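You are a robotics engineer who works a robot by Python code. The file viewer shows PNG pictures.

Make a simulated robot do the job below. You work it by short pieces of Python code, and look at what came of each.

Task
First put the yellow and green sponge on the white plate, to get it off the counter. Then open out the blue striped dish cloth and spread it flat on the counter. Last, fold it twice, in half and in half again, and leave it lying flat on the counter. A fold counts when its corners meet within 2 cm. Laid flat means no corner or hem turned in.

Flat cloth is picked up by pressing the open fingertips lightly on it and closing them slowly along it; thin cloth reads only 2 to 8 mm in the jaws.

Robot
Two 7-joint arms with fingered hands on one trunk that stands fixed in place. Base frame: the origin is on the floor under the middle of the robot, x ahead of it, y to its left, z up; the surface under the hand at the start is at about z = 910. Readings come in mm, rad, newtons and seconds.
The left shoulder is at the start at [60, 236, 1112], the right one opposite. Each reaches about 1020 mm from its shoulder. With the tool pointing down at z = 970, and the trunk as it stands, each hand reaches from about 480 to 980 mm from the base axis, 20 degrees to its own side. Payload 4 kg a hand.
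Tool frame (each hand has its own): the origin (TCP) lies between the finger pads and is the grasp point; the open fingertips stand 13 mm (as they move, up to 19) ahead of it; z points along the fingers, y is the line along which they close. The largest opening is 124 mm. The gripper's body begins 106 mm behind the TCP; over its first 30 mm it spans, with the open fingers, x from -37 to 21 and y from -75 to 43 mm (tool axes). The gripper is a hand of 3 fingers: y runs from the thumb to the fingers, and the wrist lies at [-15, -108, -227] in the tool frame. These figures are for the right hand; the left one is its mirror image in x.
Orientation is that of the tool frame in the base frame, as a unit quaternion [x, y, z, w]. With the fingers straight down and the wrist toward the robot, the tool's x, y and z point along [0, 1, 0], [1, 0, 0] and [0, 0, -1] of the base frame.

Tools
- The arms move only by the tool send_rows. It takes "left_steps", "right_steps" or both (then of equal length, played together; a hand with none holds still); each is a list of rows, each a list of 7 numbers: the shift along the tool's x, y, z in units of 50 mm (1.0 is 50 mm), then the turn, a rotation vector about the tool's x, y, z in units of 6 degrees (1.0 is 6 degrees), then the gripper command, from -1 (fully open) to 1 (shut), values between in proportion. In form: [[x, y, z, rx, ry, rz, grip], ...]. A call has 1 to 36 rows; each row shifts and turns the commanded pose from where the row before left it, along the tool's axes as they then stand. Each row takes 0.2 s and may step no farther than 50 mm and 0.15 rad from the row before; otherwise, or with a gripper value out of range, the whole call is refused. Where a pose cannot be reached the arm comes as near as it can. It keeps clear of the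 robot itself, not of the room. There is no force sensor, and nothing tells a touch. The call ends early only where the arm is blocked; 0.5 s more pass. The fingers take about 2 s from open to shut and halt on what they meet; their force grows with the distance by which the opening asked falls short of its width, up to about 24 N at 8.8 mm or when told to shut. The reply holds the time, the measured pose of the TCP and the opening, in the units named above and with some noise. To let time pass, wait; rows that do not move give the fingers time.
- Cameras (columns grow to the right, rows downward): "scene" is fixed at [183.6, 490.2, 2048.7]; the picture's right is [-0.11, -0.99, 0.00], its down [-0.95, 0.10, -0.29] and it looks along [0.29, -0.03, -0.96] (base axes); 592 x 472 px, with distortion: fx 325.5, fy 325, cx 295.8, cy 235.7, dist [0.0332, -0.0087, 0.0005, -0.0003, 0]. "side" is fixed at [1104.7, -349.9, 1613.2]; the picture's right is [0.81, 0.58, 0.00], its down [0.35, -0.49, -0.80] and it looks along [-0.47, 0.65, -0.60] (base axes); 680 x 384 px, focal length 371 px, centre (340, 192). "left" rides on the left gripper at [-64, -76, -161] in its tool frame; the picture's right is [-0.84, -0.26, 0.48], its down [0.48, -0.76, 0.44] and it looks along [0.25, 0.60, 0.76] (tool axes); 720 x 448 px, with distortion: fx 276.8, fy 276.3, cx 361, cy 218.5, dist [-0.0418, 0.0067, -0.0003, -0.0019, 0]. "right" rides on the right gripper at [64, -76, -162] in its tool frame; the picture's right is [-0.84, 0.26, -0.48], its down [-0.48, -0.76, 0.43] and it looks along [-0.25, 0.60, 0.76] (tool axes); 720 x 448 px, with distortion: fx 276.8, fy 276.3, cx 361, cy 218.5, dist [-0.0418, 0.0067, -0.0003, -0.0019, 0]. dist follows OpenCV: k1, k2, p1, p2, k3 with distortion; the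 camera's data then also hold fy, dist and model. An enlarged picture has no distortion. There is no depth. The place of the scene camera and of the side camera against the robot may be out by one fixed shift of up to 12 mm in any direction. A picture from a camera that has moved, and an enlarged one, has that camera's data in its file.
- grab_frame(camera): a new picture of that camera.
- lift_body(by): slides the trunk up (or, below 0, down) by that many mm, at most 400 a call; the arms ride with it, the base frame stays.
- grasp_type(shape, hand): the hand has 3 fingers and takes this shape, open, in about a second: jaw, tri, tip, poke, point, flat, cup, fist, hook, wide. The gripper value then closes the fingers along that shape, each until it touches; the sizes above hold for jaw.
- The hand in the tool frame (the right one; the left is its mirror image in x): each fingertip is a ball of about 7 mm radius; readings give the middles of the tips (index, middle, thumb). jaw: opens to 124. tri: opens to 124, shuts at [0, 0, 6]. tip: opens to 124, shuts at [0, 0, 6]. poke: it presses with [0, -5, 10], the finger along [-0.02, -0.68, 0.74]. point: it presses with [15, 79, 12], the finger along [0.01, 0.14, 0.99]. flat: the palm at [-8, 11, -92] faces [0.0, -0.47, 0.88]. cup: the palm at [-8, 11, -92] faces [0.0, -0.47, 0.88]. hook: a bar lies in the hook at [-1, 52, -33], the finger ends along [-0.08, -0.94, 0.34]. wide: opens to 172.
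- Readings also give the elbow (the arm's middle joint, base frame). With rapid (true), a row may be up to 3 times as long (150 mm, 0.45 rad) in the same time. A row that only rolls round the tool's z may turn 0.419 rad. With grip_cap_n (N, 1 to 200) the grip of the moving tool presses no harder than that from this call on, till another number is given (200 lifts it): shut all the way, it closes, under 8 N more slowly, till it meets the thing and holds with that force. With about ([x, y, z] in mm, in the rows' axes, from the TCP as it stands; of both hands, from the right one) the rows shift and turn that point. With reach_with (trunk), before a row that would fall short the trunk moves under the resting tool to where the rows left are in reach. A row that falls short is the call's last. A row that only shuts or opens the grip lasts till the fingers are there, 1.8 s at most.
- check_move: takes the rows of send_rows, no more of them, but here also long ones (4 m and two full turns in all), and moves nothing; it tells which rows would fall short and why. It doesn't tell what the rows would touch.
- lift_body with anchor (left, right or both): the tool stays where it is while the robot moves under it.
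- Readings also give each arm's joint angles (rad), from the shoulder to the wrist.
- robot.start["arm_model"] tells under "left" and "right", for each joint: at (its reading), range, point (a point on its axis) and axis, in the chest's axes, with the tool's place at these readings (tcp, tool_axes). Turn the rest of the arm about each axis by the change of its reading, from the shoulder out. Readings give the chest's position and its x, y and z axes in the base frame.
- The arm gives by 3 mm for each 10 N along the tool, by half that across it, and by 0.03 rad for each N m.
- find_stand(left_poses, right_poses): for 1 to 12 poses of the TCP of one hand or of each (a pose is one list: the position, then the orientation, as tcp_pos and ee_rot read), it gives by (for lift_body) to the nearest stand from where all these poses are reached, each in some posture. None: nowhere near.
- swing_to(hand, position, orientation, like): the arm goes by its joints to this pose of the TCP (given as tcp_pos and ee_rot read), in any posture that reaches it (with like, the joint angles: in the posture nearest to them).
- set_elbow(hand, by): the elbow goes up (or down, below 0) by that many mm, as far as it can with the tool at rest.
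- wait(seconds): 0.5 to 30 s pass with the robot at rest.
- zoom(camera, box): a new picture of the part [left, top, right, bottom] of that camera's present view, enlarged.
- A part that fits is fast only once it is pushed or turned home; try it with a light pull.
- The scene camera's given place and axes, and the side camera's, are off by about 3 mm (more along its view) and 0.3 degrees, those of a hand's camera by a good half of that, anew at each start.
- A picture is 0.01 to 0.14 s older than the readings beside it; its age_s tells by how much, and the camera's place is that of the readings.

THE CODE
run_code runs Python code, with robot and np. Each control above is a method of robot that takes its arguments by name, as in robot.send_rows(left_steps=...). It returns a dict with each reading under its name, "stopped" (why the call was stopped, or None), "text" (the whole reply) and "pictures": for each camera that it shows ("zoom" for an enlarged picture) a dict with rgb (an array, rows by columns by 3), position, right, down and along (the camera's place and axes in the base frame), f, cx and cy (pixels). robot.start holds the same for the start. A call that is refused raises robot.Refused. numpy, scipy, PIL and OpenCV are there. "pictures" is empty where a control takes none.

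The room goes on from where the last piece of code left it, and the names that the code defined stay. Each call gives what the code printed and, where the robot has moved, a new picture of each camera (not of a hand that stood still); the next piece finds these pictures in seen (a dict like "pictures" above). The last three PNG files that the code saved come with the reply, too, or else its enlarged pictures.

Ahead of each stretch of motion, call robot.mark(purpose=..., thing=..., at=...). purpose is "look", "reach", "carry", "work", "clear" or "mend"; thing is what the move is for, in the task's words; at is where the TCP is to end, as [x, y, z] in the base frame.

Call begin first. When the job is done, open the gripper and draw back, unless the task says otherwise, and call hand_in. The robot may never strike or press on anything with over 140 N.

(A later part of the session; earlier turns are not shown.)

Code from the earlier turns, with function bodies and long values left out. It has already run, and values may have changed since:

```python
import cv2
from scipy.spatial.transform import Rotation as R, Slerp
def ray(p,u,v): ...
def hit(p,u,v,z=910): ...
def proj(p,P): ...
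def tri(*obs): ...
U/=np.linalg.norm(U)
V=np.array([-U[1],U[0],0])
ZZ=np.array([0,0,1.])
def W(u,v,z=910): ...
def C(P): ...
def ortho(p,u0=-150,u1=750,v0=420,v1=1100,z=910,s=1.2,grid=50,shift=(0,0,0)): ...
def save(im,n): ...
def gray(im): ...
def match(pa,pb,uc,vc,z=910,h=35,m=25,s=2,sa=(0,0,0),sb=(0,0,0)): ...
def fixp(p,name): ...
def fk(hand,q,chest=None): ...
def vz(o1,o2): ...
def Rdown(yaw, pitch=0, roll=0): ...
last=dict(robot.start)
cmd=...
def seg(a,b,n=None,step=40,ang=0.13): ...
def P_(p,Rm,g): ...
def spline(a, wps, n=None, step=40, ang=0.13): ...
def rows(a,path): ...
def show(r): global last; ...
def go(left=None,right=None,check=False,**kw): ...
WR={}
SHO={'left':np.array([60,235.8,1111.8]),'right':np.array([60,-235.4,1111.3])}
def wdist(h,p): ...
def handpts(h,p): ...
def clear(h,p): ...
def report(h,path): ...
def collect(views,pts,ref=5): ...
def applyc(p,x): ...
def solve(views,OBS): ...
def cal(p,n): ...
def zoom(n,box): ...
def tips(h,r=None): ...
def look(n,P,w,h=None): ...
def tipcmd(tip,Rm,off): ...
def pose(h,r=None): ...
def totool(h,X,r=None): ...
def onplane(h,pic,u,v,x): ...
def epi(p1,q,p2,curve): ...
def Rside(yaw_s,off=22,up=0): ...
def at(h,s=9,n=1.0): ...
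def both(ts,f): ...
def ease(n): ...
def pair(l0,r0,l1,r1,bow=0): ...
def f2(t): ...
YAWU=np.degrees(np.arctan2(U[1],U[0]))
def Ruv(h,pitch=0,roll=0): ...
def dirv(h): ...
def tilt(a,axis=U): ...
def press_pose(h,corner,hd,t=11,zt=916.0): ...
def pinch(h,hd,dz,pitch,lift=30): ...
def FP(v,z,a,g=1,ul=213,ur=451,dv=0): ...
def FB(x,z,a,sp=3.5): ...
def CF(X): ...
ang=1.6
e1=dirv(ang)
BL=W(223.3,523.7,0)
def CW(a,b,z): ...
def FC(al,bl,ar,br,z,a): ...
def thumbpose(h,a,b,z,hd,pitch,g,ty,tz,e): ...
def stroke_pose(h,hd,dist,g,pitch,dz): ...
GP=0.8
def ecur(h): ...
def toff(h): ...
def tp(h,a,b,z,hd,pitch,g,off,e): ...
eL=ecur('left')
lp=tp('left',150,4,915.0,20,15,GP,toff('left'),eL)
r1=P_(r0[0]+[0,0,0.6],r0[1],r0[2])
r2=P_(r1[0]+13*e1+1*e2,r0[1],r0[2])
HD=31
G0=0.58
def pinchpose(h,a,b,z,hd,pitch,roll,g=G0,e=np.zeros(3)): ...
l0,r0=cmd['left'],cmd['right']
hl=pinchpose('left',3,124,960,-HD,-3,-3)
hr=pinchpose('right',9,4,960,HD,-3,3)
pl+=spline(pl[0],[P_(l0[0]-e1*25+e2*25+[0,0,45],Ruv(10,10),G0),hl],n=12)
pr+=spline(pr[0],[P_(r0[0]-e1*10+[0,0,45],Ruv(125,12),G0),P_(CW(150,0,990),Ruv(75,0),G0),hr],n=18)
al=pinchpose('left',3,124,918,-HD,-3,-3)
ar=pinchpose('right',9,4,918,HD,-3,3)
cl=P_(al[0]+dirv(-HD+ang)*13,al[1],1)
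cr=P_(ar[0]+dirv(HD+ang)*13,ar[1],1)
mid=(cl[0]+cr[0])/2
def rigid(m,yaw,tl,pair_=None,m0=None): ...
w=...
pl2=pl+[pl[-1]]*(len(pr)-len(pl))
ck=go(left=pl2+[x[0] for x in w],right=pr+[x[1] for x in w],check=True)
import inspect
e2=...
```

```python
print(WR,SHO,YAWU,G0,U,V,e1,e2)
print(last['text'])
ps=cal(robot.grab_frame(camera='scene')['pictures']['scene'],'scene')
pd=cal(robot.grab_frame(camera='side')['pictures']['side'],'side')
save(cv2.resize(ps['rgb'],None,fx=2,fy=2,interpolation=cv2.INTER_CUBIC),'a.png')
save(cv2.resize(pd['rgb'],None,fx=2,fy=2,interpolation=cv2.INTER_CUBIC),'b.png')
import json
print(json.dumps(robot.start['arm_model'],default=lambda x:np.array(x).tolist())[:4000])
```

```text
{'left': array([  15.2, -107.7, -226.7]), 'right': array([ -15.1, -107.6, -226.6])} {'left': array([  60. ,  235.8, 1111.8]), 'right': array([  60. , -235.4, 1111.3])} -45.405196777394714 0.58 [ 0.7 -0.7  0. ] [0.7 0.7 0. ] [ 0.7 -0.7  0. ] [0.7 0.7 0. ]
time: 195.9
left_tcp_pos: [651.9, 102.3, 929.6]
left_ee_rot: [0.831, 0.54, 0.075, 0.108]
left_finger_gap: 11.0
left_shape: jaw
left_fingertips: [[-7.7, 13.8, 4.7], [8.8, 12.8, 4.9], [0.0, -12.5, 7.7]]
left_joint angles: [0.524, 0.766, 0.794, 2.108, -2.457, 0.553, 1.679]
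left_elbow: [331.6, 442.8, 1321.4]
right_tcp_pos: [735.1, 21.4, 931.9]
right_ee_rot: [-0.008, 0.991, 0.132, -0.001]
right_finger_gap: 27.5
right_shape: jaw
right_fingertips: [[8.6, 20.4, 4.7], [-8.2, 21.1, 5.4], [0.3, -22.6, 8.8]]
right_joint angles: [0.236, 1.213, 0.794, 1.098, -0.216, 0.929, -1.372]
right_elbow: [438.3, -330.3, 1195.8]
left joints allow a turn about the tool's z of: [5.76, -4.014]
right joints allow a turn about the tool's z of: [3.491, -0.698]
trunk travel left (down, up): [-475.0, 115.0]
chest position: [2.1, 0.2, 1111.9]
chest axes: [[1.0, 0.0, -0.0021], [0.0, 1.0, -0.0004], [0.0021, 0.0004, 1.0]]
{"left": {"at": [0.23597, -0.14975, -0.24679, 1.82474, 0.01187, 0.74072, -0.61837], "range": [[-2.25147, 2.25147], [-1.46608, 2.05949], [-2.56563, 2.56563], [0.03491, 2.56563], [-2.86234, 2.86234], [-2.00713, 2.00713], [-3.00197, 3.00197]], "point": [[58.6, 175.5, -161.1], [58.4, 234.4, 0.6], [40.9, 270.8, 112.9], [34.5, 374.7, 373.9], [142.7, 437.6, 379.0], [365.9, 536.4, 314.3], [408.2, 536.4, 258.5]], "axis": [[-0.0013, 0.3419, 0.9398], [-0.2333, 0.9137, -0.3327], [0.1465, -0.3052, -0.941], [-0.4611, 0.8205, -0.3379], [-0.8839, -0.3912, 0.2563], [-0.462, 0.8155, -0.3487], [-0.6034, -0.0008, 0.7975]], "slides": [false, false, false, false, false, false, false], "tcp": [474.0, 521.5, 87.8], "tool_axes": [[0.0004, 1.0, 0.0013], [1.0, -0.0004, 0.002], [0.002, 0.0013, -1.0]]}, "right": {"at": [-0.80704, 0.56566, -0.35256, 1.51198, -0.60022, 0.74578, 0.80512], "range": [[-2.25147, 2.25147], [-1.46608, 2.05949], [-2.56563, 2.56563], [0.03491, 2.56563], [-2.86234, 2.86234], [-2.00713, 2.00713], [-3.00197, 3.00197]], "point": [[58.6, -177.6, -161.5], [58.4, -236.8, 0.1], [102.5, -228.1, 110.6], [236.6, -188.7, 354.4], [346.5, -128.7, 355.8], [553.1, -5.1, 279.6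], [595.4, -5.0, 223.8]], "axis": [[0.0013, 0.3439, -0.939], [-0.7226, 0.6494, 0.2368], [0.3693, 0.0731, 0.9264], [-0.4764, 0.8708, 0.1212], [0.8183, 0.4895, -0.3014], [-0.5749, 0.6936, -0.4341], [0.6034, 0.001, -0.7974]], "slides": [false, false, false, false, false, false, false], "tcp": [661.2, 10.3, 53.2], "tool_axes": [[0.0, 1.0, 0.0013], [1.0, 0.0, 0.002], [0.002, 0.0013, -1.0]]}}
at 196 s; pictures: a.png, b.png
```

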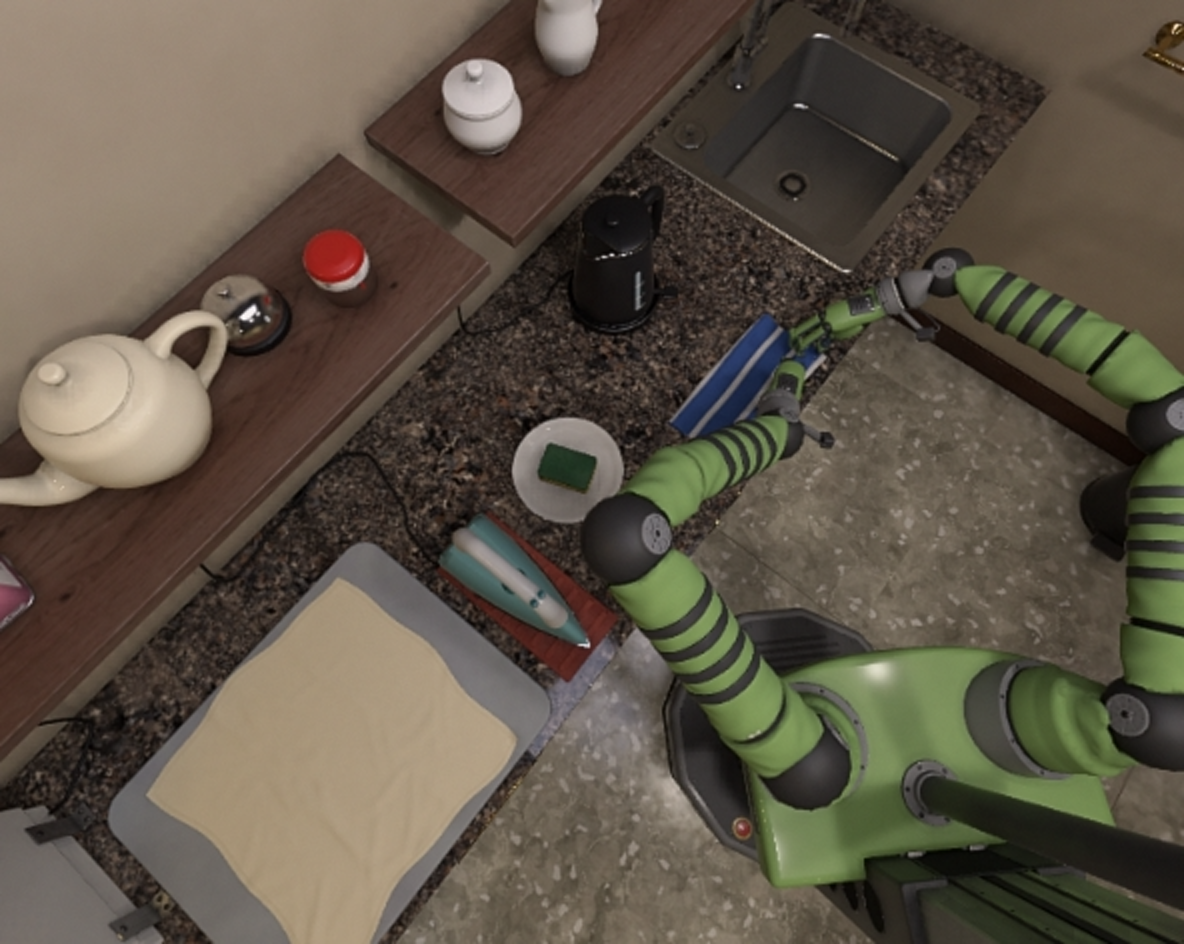

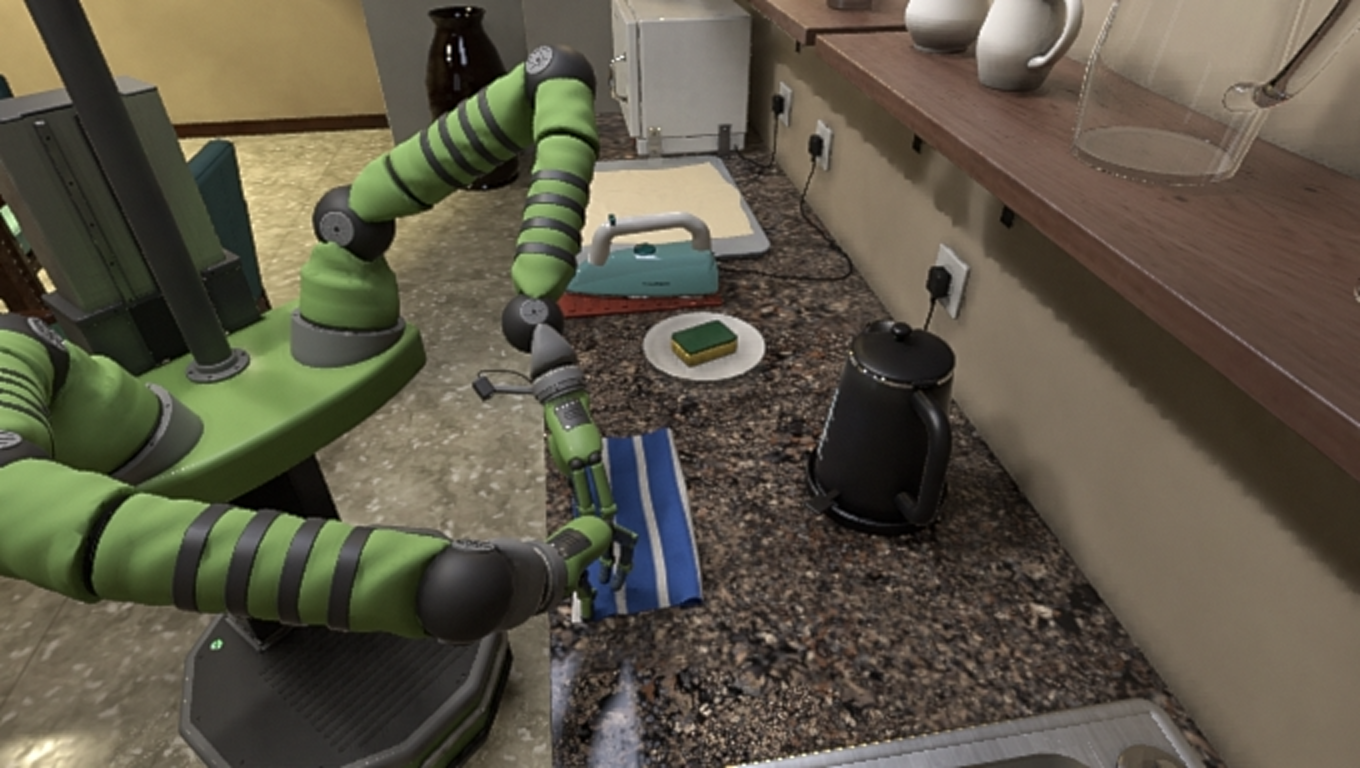

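```python
print(len(pl),len(pr))
for p in (cl,cr): print(CF(p[0]),C(p[0]),p[2])
for p,q in zip(pl,pr): print(CF(p[0]),CF(q[0]),round(p[2],2),round(q[2],2))
print(len(w))
for a,b in w: print(C(a[0]),C(b[0]))
```

```text
13 19
[ 32.7 106.6 924.9] [253.  631.2 924.9] 1.0
[ 38.7  21.4 924.9] [261.4 546.1 924.9] 1.0
[160.2   8.2 930.9] [280.7   8.9 936.5] 0.8 0.55
[154.   14.5 943.5] [278.    8.9 952.4] 0.74 0.56
[146.5  22.1 957.9] [274.    8.9 968.1] 0.68 0.57
[137.4  31.1 967.5] [268.3   8.8 974.9] 0.6 0.58
[126.7  41.2 967.9] [259.7   8.2 978.4] 0.58 0.58
[114.5  51.7 967.9] [247.9   7.1 981.6] 0.58 0.58
[101.2  62.3 967.8] [233.2   5.5 984.4] 0.58 0.58
[ 87.   72.6 967.8] [216.1   3.7 986.7] 0.58 0.58
[ 72.4  82.5 967.7] [197.3   2.  988.3] 0.58 0.58
[ 58.1  91.7 967.5] [177.7   0.6 989.4] 0.58 0.58
[ 44.5 100.  967.3] [158.5  -0.  989.9] 0.58 0.58
[ 32.2 107.2 967.1] [140.4   0.3 989.8] 0.58 0.58
[ 21.5 113.3 966.9] [122.3   1.3 988.3] 0.58 0.58
9
[241.7 637.6 924.9] [250.4 539.1 924.9]
[253.  631.2 924.9] [261.4 546.1 924.9]
[ 253.   631.2 1054.6] [ 261.4  546.1 1055.2]
[ 245.2  594.8 1204.4] [ 294.8  525.2 1205.6]
[ 287.4  452.1 1199.2] [ 372.6  457.9 1200.8]
[ 287.4  445.1 1149.2] [ 372.6  450.9 1150.8]
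[ 287.4  707.2 1043.9] [ 372.6  712.8 1046.1]
[ 287.4  627.  1009.5] [ 372.6  633.  1010.5]
[287.4 552.  930. ] [372.6 558.  930. ]
at 196 s; pictures: none, as the robot has not moved
```

```python
def chk(L,Rr):
    n=max(len(L),len(Rr));L=L+[L[-1]]*(n-len(L));Rr=Rr+[Rr[-1]]*(n-len(Rr))
    r=robot.check_move(left_steps=rows(cmd['left'],L),right_steps=rows(cmd['right'],Rr));return r['text']
preL=[pl[i] for i in (2,5,9,12)]+[pl[-1]]*2;preR=[pr[i] for i in (2,5,9,12,15,18)]
for uu,yaw,tl in [(330,88.4,15),(330,88.4,0),(360,88.4,15),(390,88.4,15),(420,88.4,15)]:
    ws=[w[0],w[1],w[2],rigid(W(270,570,1200),22,0),rigid(W((270+uu)/2,520,1205),50,tl/2),rigid(W(uu-10,480,1205),72,tl*.8),rigid(W(uu,455,1200),yaw,tl),rigid(W(uu,448,1150),yaw,tl),rigid(W(uu,580,1110),yaw,20),rigid(W(uu,710,1045),yaw,25),rigid(W(uu,630,1010),yaw,12),rigid(W(uu,555,930),yaw,0)]
    print(uu,yaw,tl,chk(preL+[a for a,b in ws],preR+[b for a,b in ws]))
    report('left',[a for a,b in ws]);report('right',[b for a,b in ws])
```

```text
330 88.4 15 left hand would fall short: row 13, 14, 15 (row 13: the arm would meet the robot's body; short by 26.0 mm and 0.192 rad; another posture of the arm reaches the last pose; with reach_with the robot looks for a place from which the rows are in reach)
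left fingertips at the last pose, as now bent (base frame): [[608.0, 177.0, 926.0], [604.0, 194.0, 925.0], [581.0, 179.0, 925.0]]
right fingertips at the last pose, as now bent (base frame): [[654.0, 147.0, 927.0], [670.0, 144.0, 926.0], [651.0, 105.0, 926.0]]
left 12 rows; wrist max 613 {'kettle': 103, 'handle': 210, 'switch': 162, 'shelf': 129}
right 12 rows; wrist max 725 {'kettle': 90, 'handle': 172, 'switch': 115, 'shelf': 253}
330 88.4 0 every row is in reach
left fingertips at the last pose, as now bent (base frame): [[608.0, 177.0, 926.0], [604.0, 194.0, 925.0], [581.0, 179.0, 925.0]]
right fingertips at the last pose, as now bent (base frame): [[654.0, 147.0, 927.0], [670.0, 144.0, 926.0], [651.0, 105.0, 926.0]]
left 12 rows; wrist max 613 {'kettle': 103, 'handle': 210, 'switch': 162, 'shelf': 129}
right 12 rows; wrist max 725 {'kettle': 90, 'handle': 172, 'switch': 115, 'shelf': 253}
360 88.4 15 left hand would fall short: row 13 (row 13: the arm would meet the robot's body; short by 25.0 mm and 0.175 rad; another posture of the arm reaches the last pose; with reach_with the robot looks for a place from which the rows are in reach)
left fingertips at the last pose, as now bent (base frame): [[629.0, 156.0, 926.0], [625.0, 172.0, 925.0], [602.0, 157.0, 925.0]]
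right fingertips at the last pose, as now bent (base frame): [[675.0, 126.0, 927.0], [692.0, 123.0, 926.0], [672.0, 83.0, 926.0]]
left 12 rows; wrist max 613 {'kettle': 97, 'handle': 191, 'switch': 143, 'shelf': 129}
right 12 rows; wrist max 735 {'kettle': 93, 'handle': 157, 'switch': 108, 'shelf': 253}
390 88.4 15 every row is in reach
left fingertips at the last pose, as now bent (base frame): [[650.0, 134.0, 926.0], [646.0, 151.0, 925.0], [623.0, 136.0, 925.0]]
right fingertips at the last pose, as now bent (base frame): [[696.0, 105.0, 927.0], [712.0, 101.0, 926.0], [693.0, 62.0, 926.0]]
left 12 rows; wrist max 613 {'kettle': 96, 'handle': 174, 'switch': 128, 'shelf': 129}
right 12 rows; wrist max 747 {'kettle': 101, 'handle': 146, 'switch': 107, 'shelf': 253}
420 88.4 15 every row is in reach
left fingertips at the last pose, as now bent (base frame): [[671.0, 113.0, 926.0], [667.0, 130.0, 925.0], [644.0, 115.0, 925.0]]
right fingertips at the last pose, as now bent (base frame): [[717.0, 83.0, 927.0], [734.0, 80.0, 926.0], [714.0, 41.0, 926.0]]
left 12 rows; wrist max 613 {'kettle': 99, 'handle': 160, 'switch': 117, 'shelf': 129}
right 12 rows; wrist max 759 {'kettle': 112, 'handle': 139, 'switch': 112, 'shelf': 253}
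at 196 s; pictures: scene, side
```

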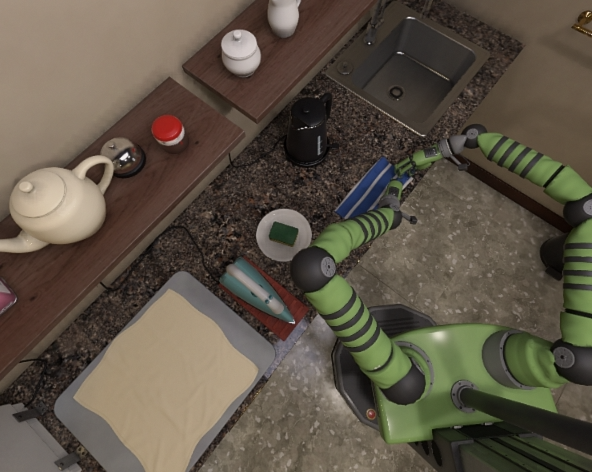

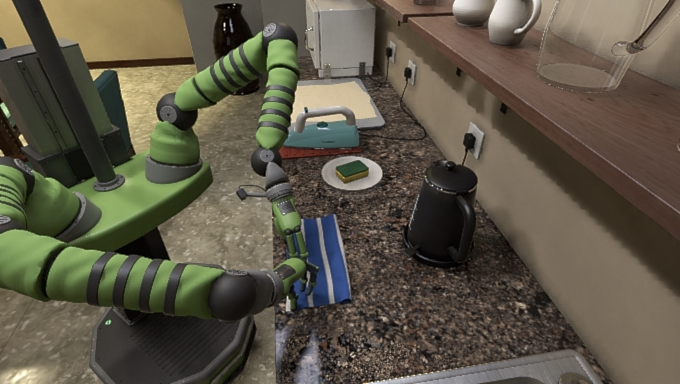

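```python
robot.mark(purpose='reach',thing='blue striped dish cloth (left end of the folded strip)',at=[float(x) for x in hl[0]])
go(left=pl,right=pr)
```

```text
left uvz [241.1 637.3 969.6] err [-0.5 -0.3  2.7] aerr 0.6 g 0.58 gap 25.3 [[-8.0, 19.8, 4.7], [8.4, 20.8, 5.4], [-0.6, -21.3, 8.3]] q [-0.056, 0.579, -0.318, 1.632, -2.616, -0.955, 1.321]
right uvz [248.4 539.5 969.3] err [-2.   0.4  2.4] aerr 0.3 g 0.58 gap 27.1 [[8.6, 20.4, 4.7], [-8.9, 19.8, 5.1], [0.3, -22.6, 8.8]] q [-1.408, 1.154, -0.894, 1.602, 0.127, 0.552, 0.979]
t 201.0 stopped None chest [1.7, 2.2, 1111.5]
at 201 s; pictures: scene, right, left, side
```

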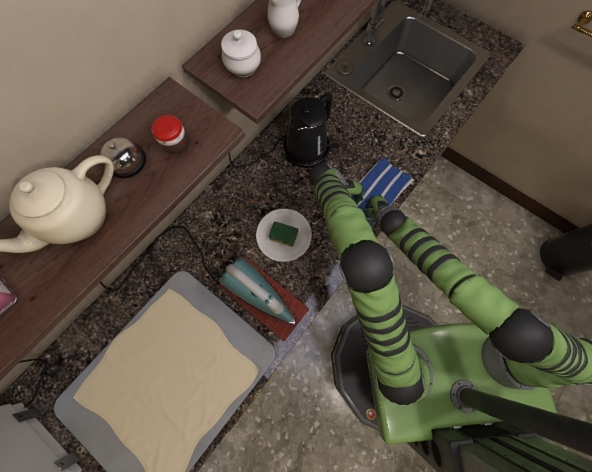

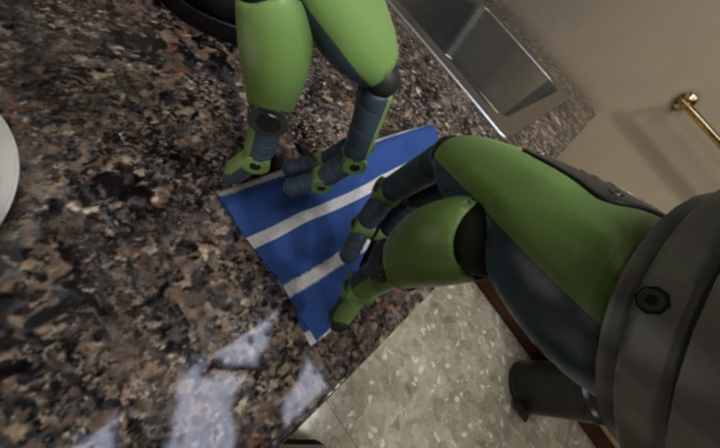

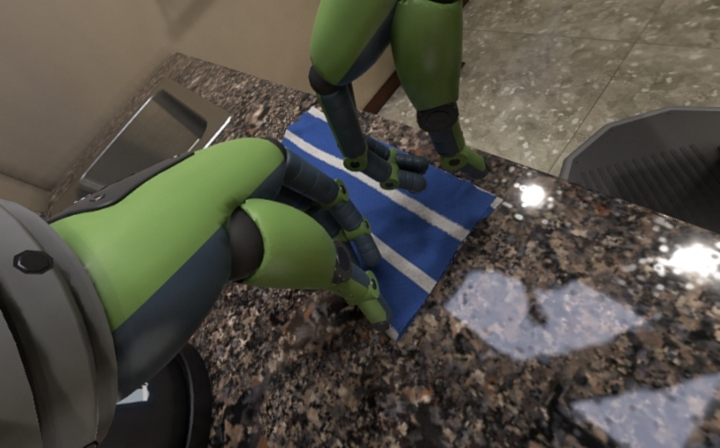

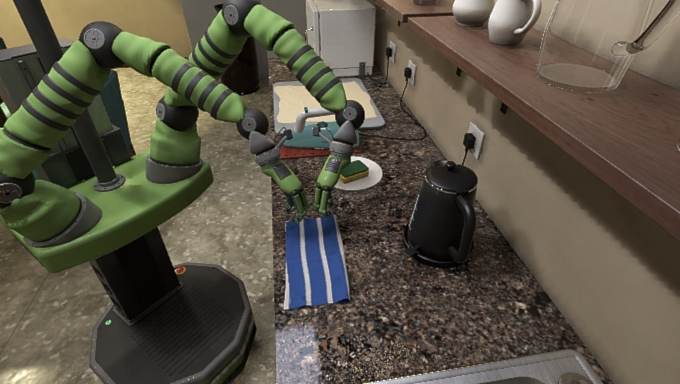

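```python
zs=look('side',CW(292,55,912),113);zc=look('scene',CW(280,55,912),99)
save(zs['rgb'],'a.png');save(zc['rgb'],'b.png')
def cfortho(p,a0,a1,b0,b1,z,s,grid=20):
    A=np.arange(a0,a1,1/s);B=np.arange(b1,b0,-1/s);aa,bb=np.meshgrid(A,B)
    P=(BL*[1,1,0]+aa[...,None]*e1+bb[...,None]*e2+z*ZZ).reshape(-1,3)
    q=proj(p,P).reshape(len(B),len(A),2).astype(np.float32)
    im=cv2.remap(np.ascontiguousarray(p['rgb']),q[...,0],q[...,1],cv2.INTER_CUBIC);ov=im.copy()
    ga=range(int(np.ceil(a0/grid))*grid,int(a1),grid);gb=range(int(np.ceil(b0/grid))*grid,int(b1),grid)
    for a in ga: x=int(round((a-a0)*s));cv2.line(ov,(x,0),(x,im.shape[0]),(255,255,0),1)
    for b in gb: y=int(round((b1-b)*s));cv2.line(ov,(0,y),(im.shape[1],y),(255,255,0),1)
    im=cv2.addWeighted(im,0.75,ov,0.25,0)
    for a in ga: cv2.putText(im,str(a),(int((a-a0)*s)+2,12),0,0.4,(255,255,0),1)
    for b in gb: cv2.putText(im,str(b),(2,int((b1-b)*s)-2),0,0.4,(255,255,0),1)
    return im
save(np.hstack([cfortho(zs,220,330,-45,150,912,4),cfortho(zc,220,330,-45,150,912,4)]),'c.png')
```

```text
at 201 s; pictures: a.png, b.png, c.png
```

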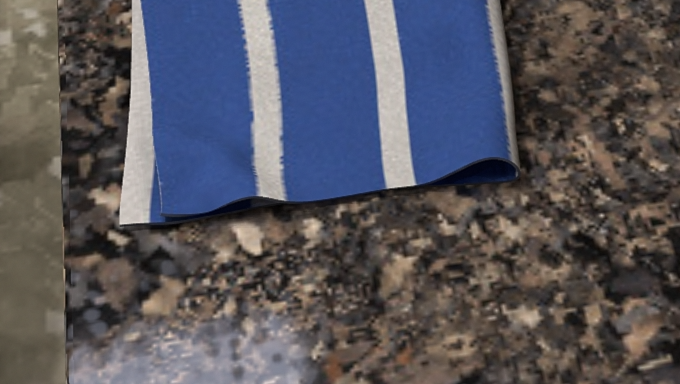

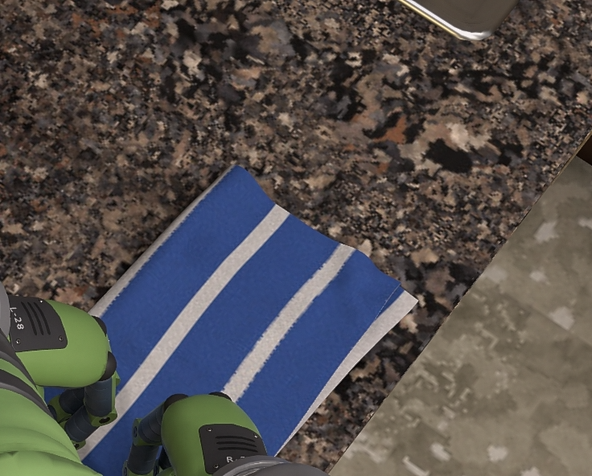

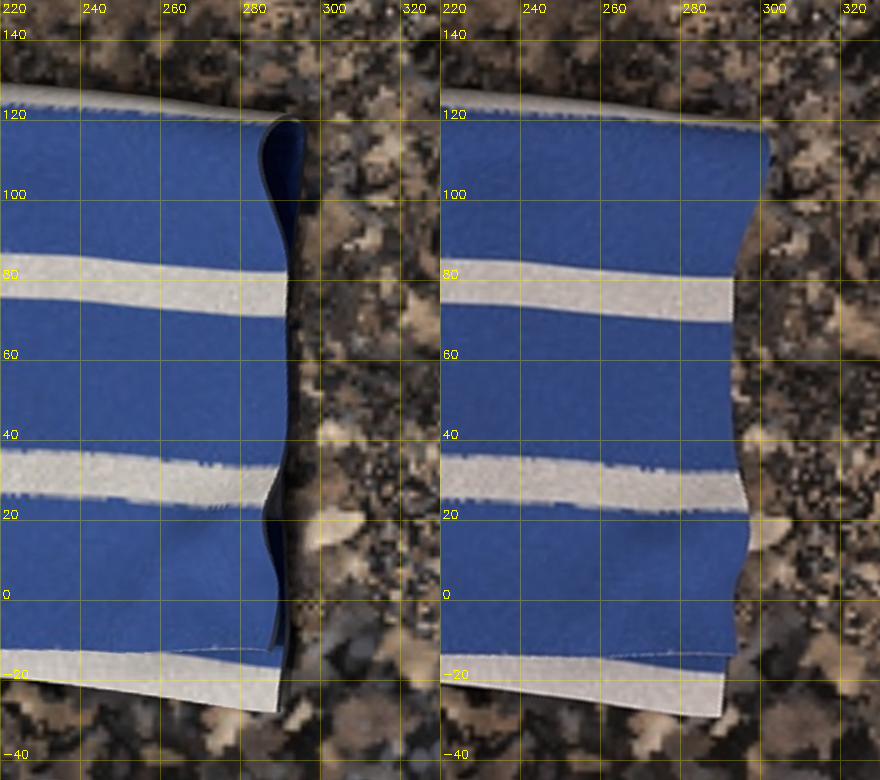

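```python
zl=look('left',CW(10,62,912),290,230);zr=look('right',CW(10,62,912),290,230)
save(zl['rgb'],'a.png');save(zr['rgb'],'b.png')
save(np.hstack([cfortho(zl,-40,70,-35,160,912,4),cfortho(zr,-40,70,-35,160,912,4)]),'c.png')
print([CF(t) for t in tips('left')],[CF(t) for t in tips('right')])
```

```text
[array([ 33.7,  96. , 964.2]), array([ 42.8, 109.7, 962.7]), array([  1.8, 123.2, 962.5])] [array([ 38.2,  33.1, 964. ]), array([ 46.7,  17.8, 962.8]), array([  5.5,   3.8, 961.7])]
at 201 s; pictures: a.png, b.png, c.png
```

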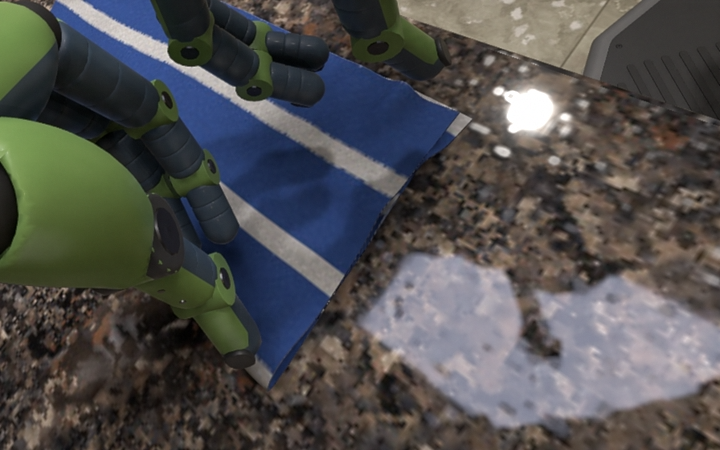

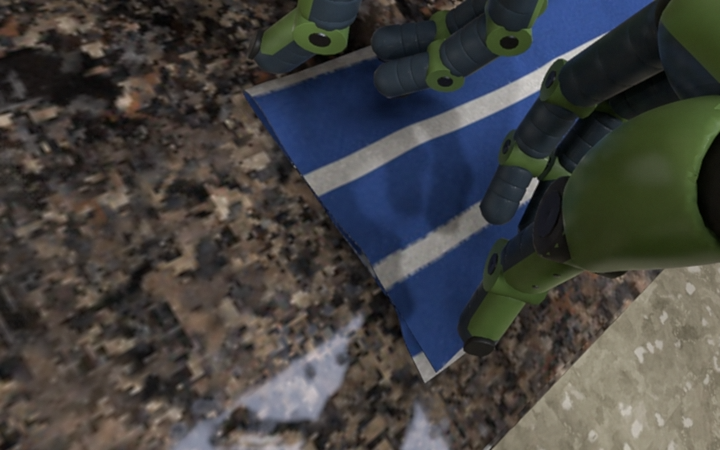

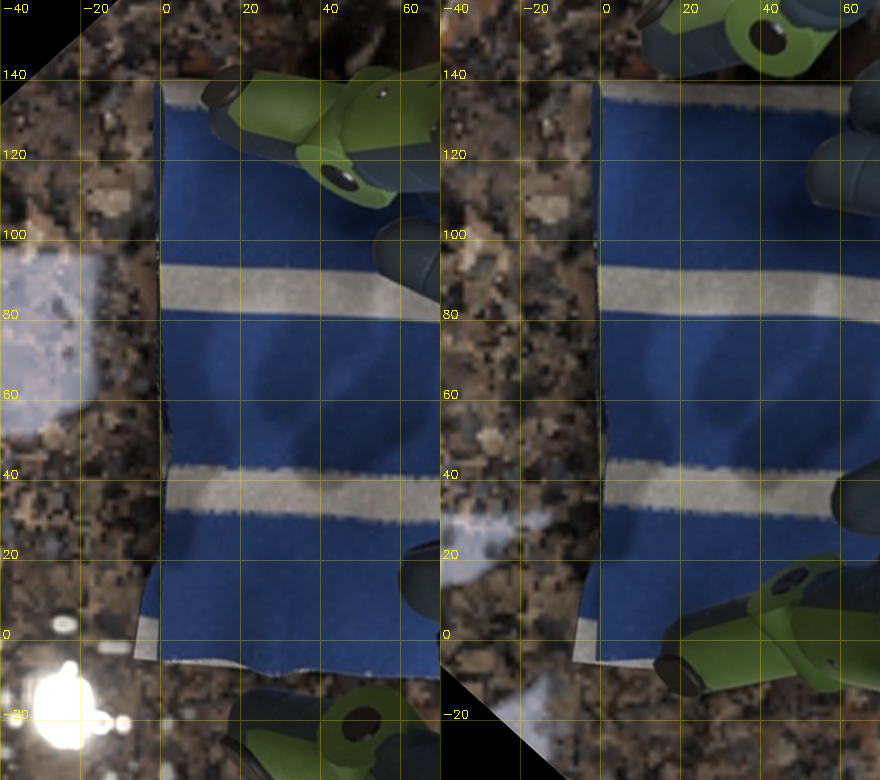

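```python
tgt={'left':CW(8,129,915.2),'right':CW(9.5,3.8,915.0)}
P0={};paths={}
for h in('left','right'):
    d=tgt[h]-tips(h)[2];P0[h]=P_(cmd[h][0]+d,cmd[h][1],cmd[h][2])
    mid=P_(P0[h][0]+[0,0,18],cmd[h][1],cmd[h][2])
    paths[h]=spline(cmd[h],[mid,P0[h]],n=6)
    print(h,CF(P0[h][0]))
r=go(left=paths['left'],right=paths['right'],check=True)
if 'every row' in r['text']:
    robot.mark(purpose='reach',thing='blue striped dish cloth (left end of the folded strip)',at=[float(x) for x in P0['left'][0]])
    go(left=paths['left'],right=paths['right'])
    for h in('left','right'): print(h,[CF(t) for t in tips(h)])
    zl=look('left',CW(20,62,912),290,230);zr=look('right',CW(20,62,912),290,230)
    save(zl['rgb'],'a.png');save(zr['rgb'],'b.png');save(look('side',CW(20,62,925),113)['rgb'],'c.png')
```

```text
left [ 27.8 119.1 919.6]
right [ 31.6  14.6 920.2]
every row is in reach
left fingertips at the last pose, as now bent (base frame): [[628.0, 254.0, 915.0], [645.0, 258.0, 914.0], [625.0, 295.0, 914.0]]
right fingertips at the last pose, as now bent (base frame): [[581.0, 201.0, 917.0], [578.0, 184.0, 916.0], [539.0, 203.0, 916.0]]
left uvz [248.7 642.9 924.7] err [ 1.  -0.7  5.1] aerr 0.2 g 0.58 gap 25.9 [[-8.0, 19.8, 4.7], [8.4, 20.8, 5.4], [-0.6, -21.3, 8.3]] q [-0.023, 0.663, -0.307, 1.616, -2.576, -0.908, 1.258]
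right uvz [252.5 536.7 924.7] err [-1.9 -2.5  4.5] aerr 0.2 g 0.58 gap 27.3 [[8.6, 20.4, 4.7], [-8.9, 19.8, 5.1], [0.3, -22.6, 8.8]] q [-1.377, 1.21, -0.86, 1.621, 0.145, 0.469, 0.991]
t 202.6 stopped None chest [0.9, 1.2, 1113.1]
left [array([ 41.2, 101.4, 919.3]), array([ 50.4, 114.9, 917.8]), array([  9.5, 128.8, 917.6])]
right [array([ 42.2,  30.2, 919.4]), array([ 50.7,  14.9, 918.1]), array([  9.5,   0.9, 917.1])]
at 203 s; pictures: scene, right, left, side, a.png, b.png, c.png
```

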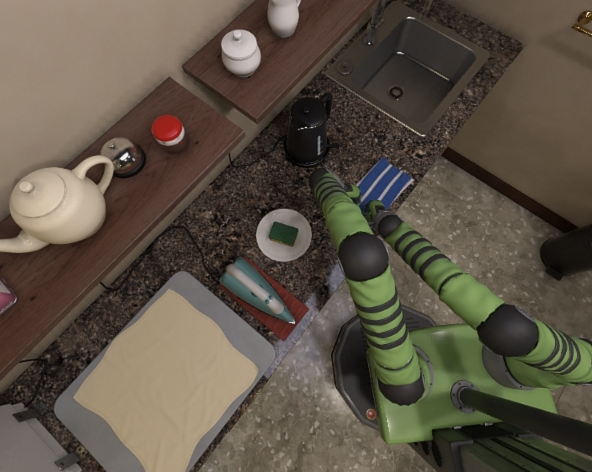

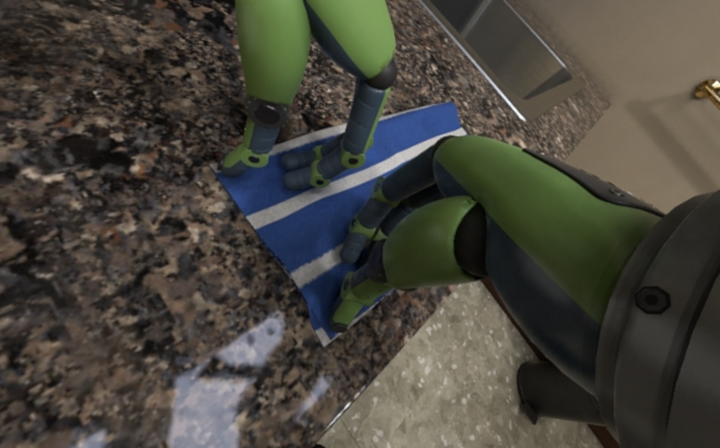

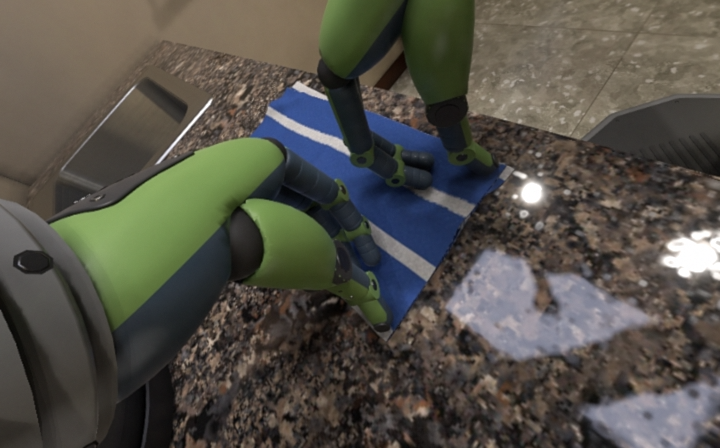

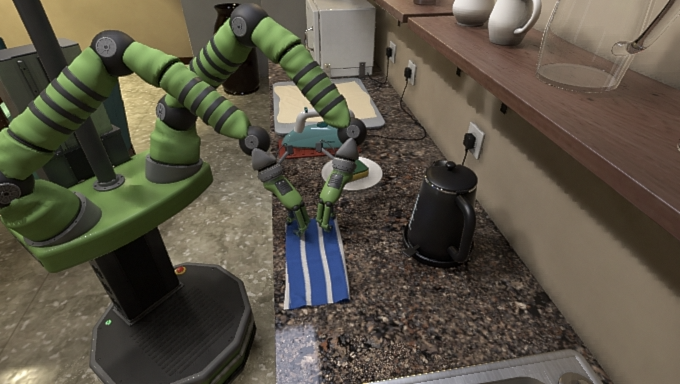

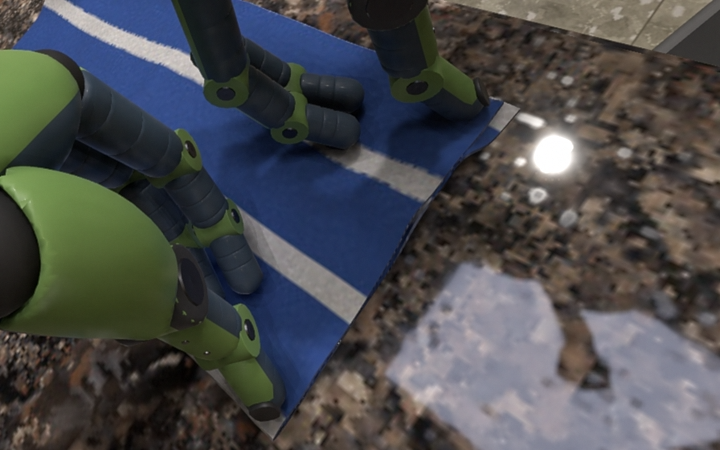

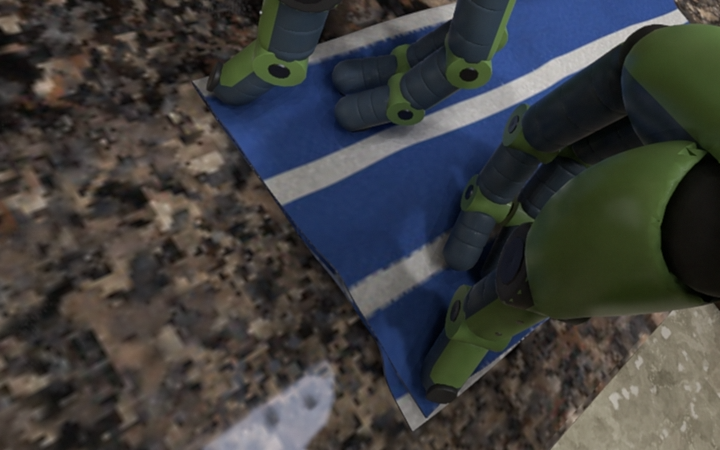

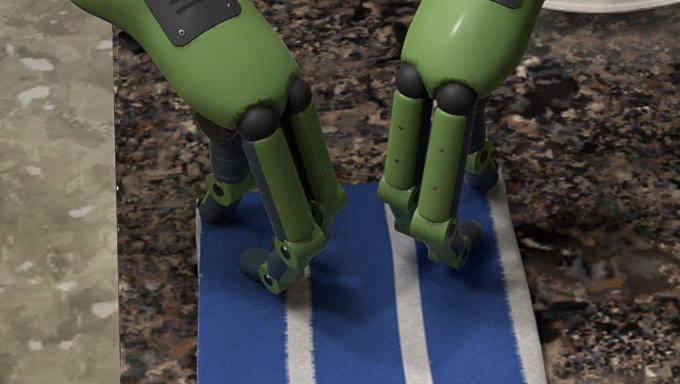

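```python
HD={'left':-31+ang,'right':31+ang};RL={'left':-3,'right':3}
A0={};A1={};PP={}
for h in HD:
    c0=cmd[h];A0[h]=P_(c0[0]-[0,0,1.2],c0[1],c0[2])
    A1[h]=P_(A0[h][0]+dirv(HD[h])*13.0-[0,0,1.0],Ruv(HD[h],-4.5,RL[h]),1.0)
    PP[h]=[A0[h]]+seg(A0[h],A1[h],n=9)
r=go(left=PP['left'],right=PP['right'],check=True)
if 'every row' in r['text']:
    robot.mark(purpose='reach',thing='blue striped dish cloth (pinch both layers)',at=[float(x) for x in A1['left'][0]])
    go(left=PP['left'][:6],right=PP['right'][:6])
    for h in('left','right'): print(h,[CF(t) for t in tips(h)])
    zl=look('left',CW(20,62,912),290,230);zr=look('right',CW(20,62,912),290,230)
    save(zl['rgb'],'a.png');save(zr['rgb'],'b.png');save(look('side',CW(20,62,925),113)['rgb'],'c.png')
```

```text
every row is in reach
left fingertips at the last pose, as now bent (base frame): [[632.0, 242.0, 913.0], [648.0, 246.0, 912.0], [629.0, 283.0, 912.0]]
right fingertips at the last pose, as now bent (base frame): [[594.0, 198.0, 914.0], [590.0, 182.0, 913.0], [551.0, 200.0, 914.0]]
left uvz [253.8 639.6 925.6] err [-0.2 -0.5  7.8] aerr 0.4 g 0.81 gap 4.9 [[-8.3, 6.9, 3.5], [8.7, 8.2, 4.3], [-0.2, -10.2, 7.5]] q [-0.042, 0.668, -0.312, 1.614, -2.58, -0.897, 1.274]
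right uvz [257.4 543.5 925.9] err [-3.1  0.5  7.5] aerr 0.4 g 0.81 gap 7.6 [[7.7, 8.9, 3.9], [-10.2, 10.5, 5.1], [0.1, -12.0, 6.9]] q [-1.346, 1.206, -0.846, 1.597, 0.147, 0.485, 0.979]
t 204.4 stopped None chest [0.6, 1.4, 1112.7]
left [array([ 35.1, 104.3, 922. ]), array([ 44.8, 118.2, 920.4]), array([ 24.3, 120. , 918.8])]
right [array([ 38. ,  30.1, 921.8]), array([ 48.4,  15.6, 919.5]), array([ 23.7,  12.9, 919.9])]
at 205 s; pictures: scene, right, left, side, a.png, b.png, c.png
```

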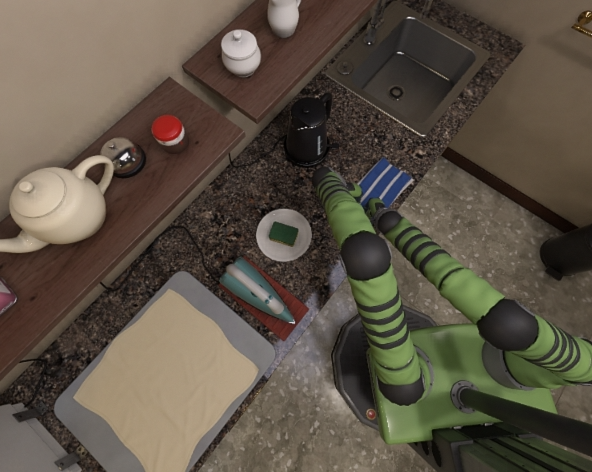

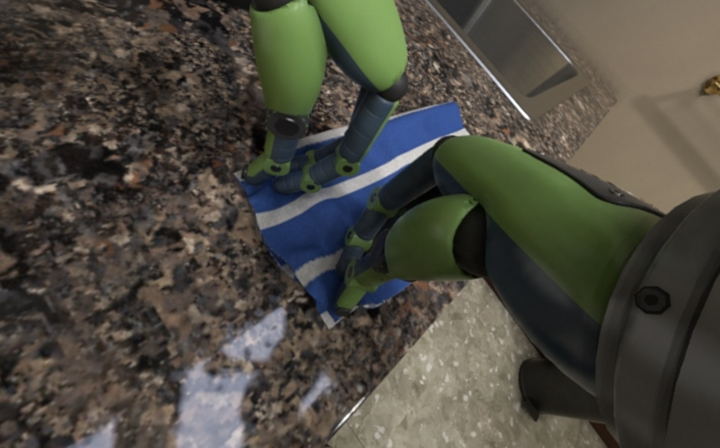

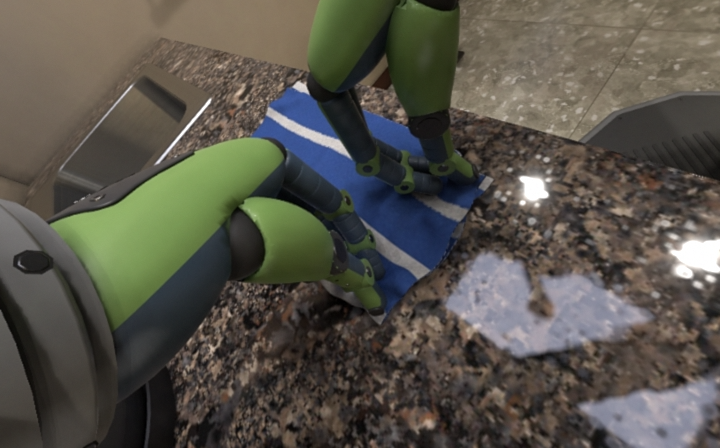

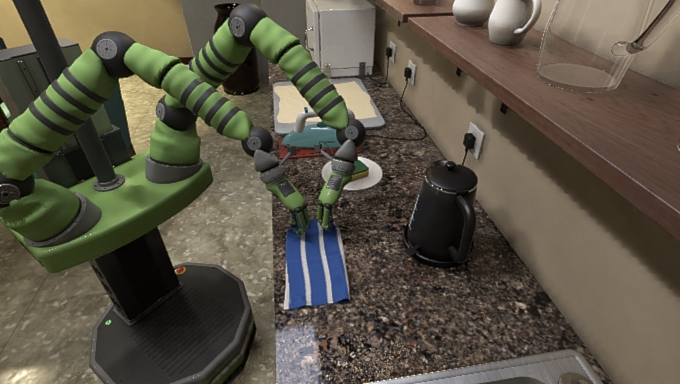

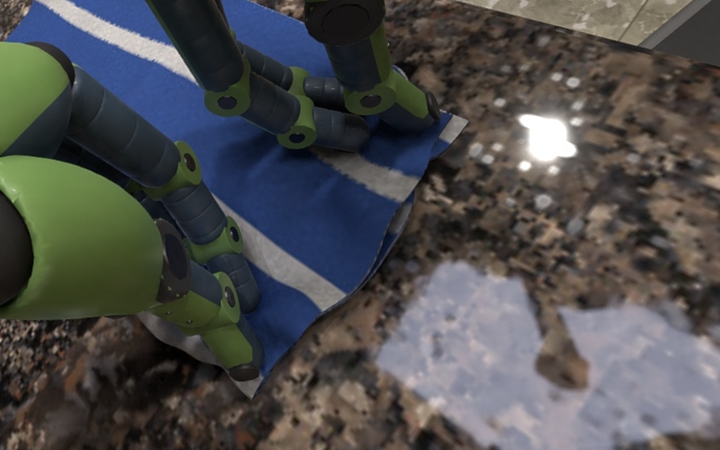

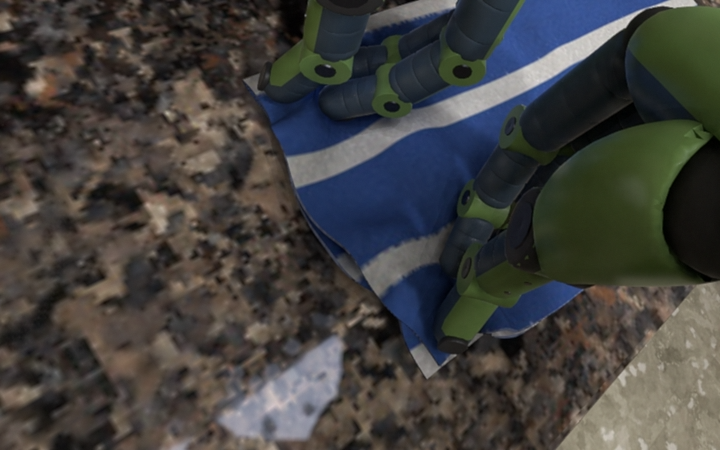

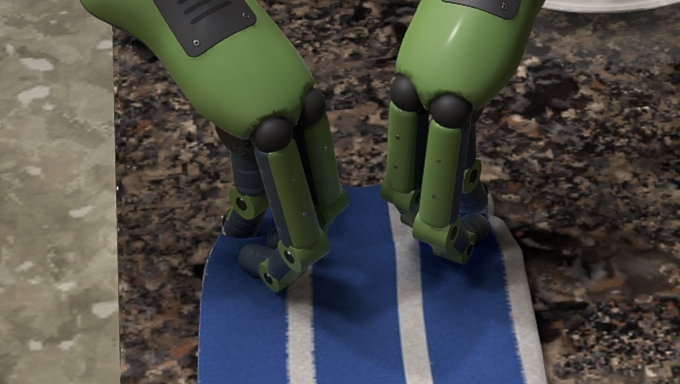

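```python
a1_=look('left',CW(25,118,918),130,100);a2_=look('right',CW(25,118,918),130,100)
b1_=look('left',CW(25,14,918),130,100);b2_=look('right',CW(25,14,918),130,100)
save(np.hstack([a1_['rgb'],a2_['rgb']]),'a.png');save(np.hstack([b1_['rgb'],b2_['rgb']]),'b.png')
s_=look('side',CW(25,62,920),80,45);save(cv2.resize(s_['rgb'],None,fx=1.8,fy=1.8,interpolation=cv2.INTER_CUBIC),'c.png')
```

```text
at 205 s; pictures: a.png, b.png, c.png
```

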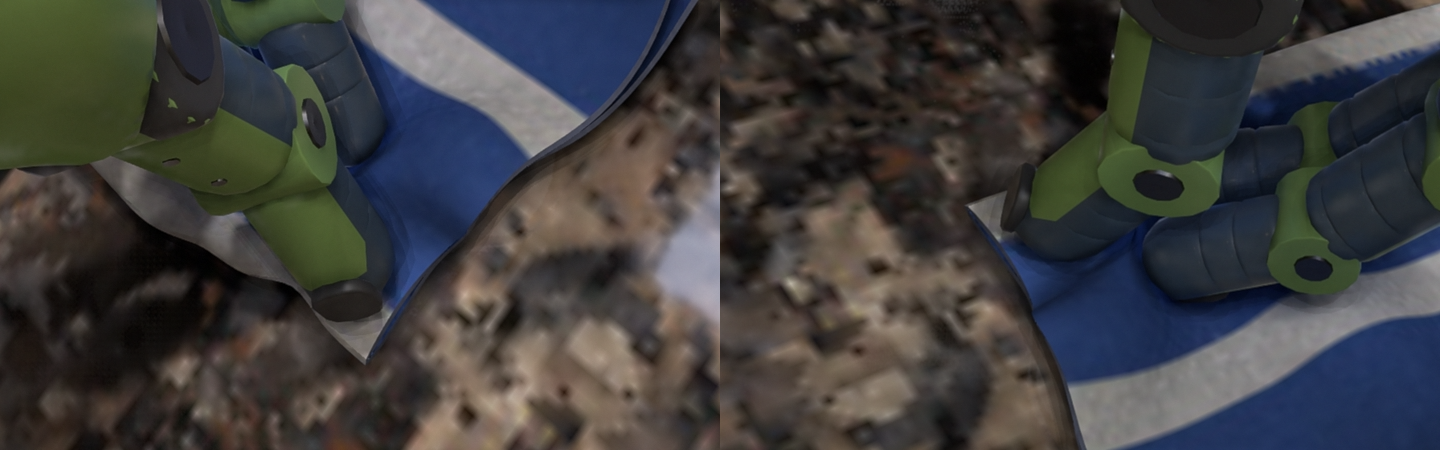

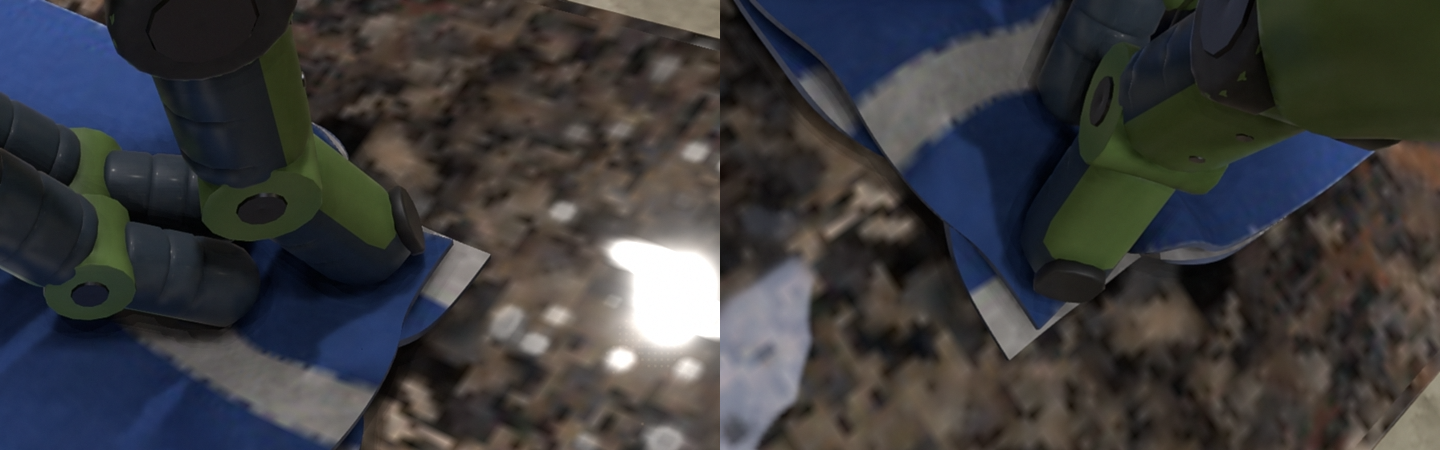

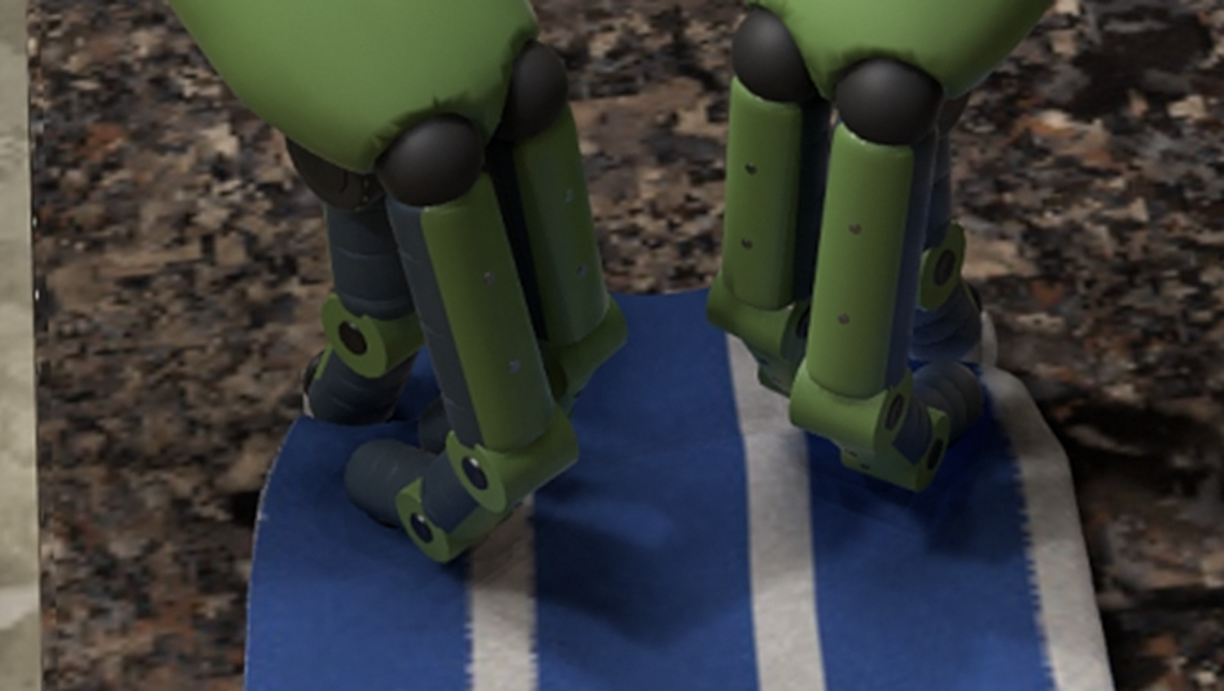

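```python
def gam(im,g=0.6): return (255*(im/255.)**g).astype(np.uint8)
a2_=look('right',CW(28,116,918),70,60);b1_=look('left',CW(28,16,918),70,60)
print(a2_['rgb'].shape)
ia=gam(a2_['rgb']);ib=gam(b1_['rgb'])
for im,p,h in((ia,a2_,'left'),(ib,b1_,'right')):
    for t in tips(h):
        q=proj(p,t)[0];cv2.circle(im,(int(q[0]),int(q[1])),3,(255,0,0),-1)
save(np.hstack([ia,ib]),'a.png')
zs=look('side',CW(150,55,912),200)
save(gam(zs['rgb'],0.8),'b.png')
save(cfortho(zs,0,330,-45,160,912,3),'c.png')
```

```text
(450, 720, 3)
at 205 s; pictures: a.png, b.png, c.png
```

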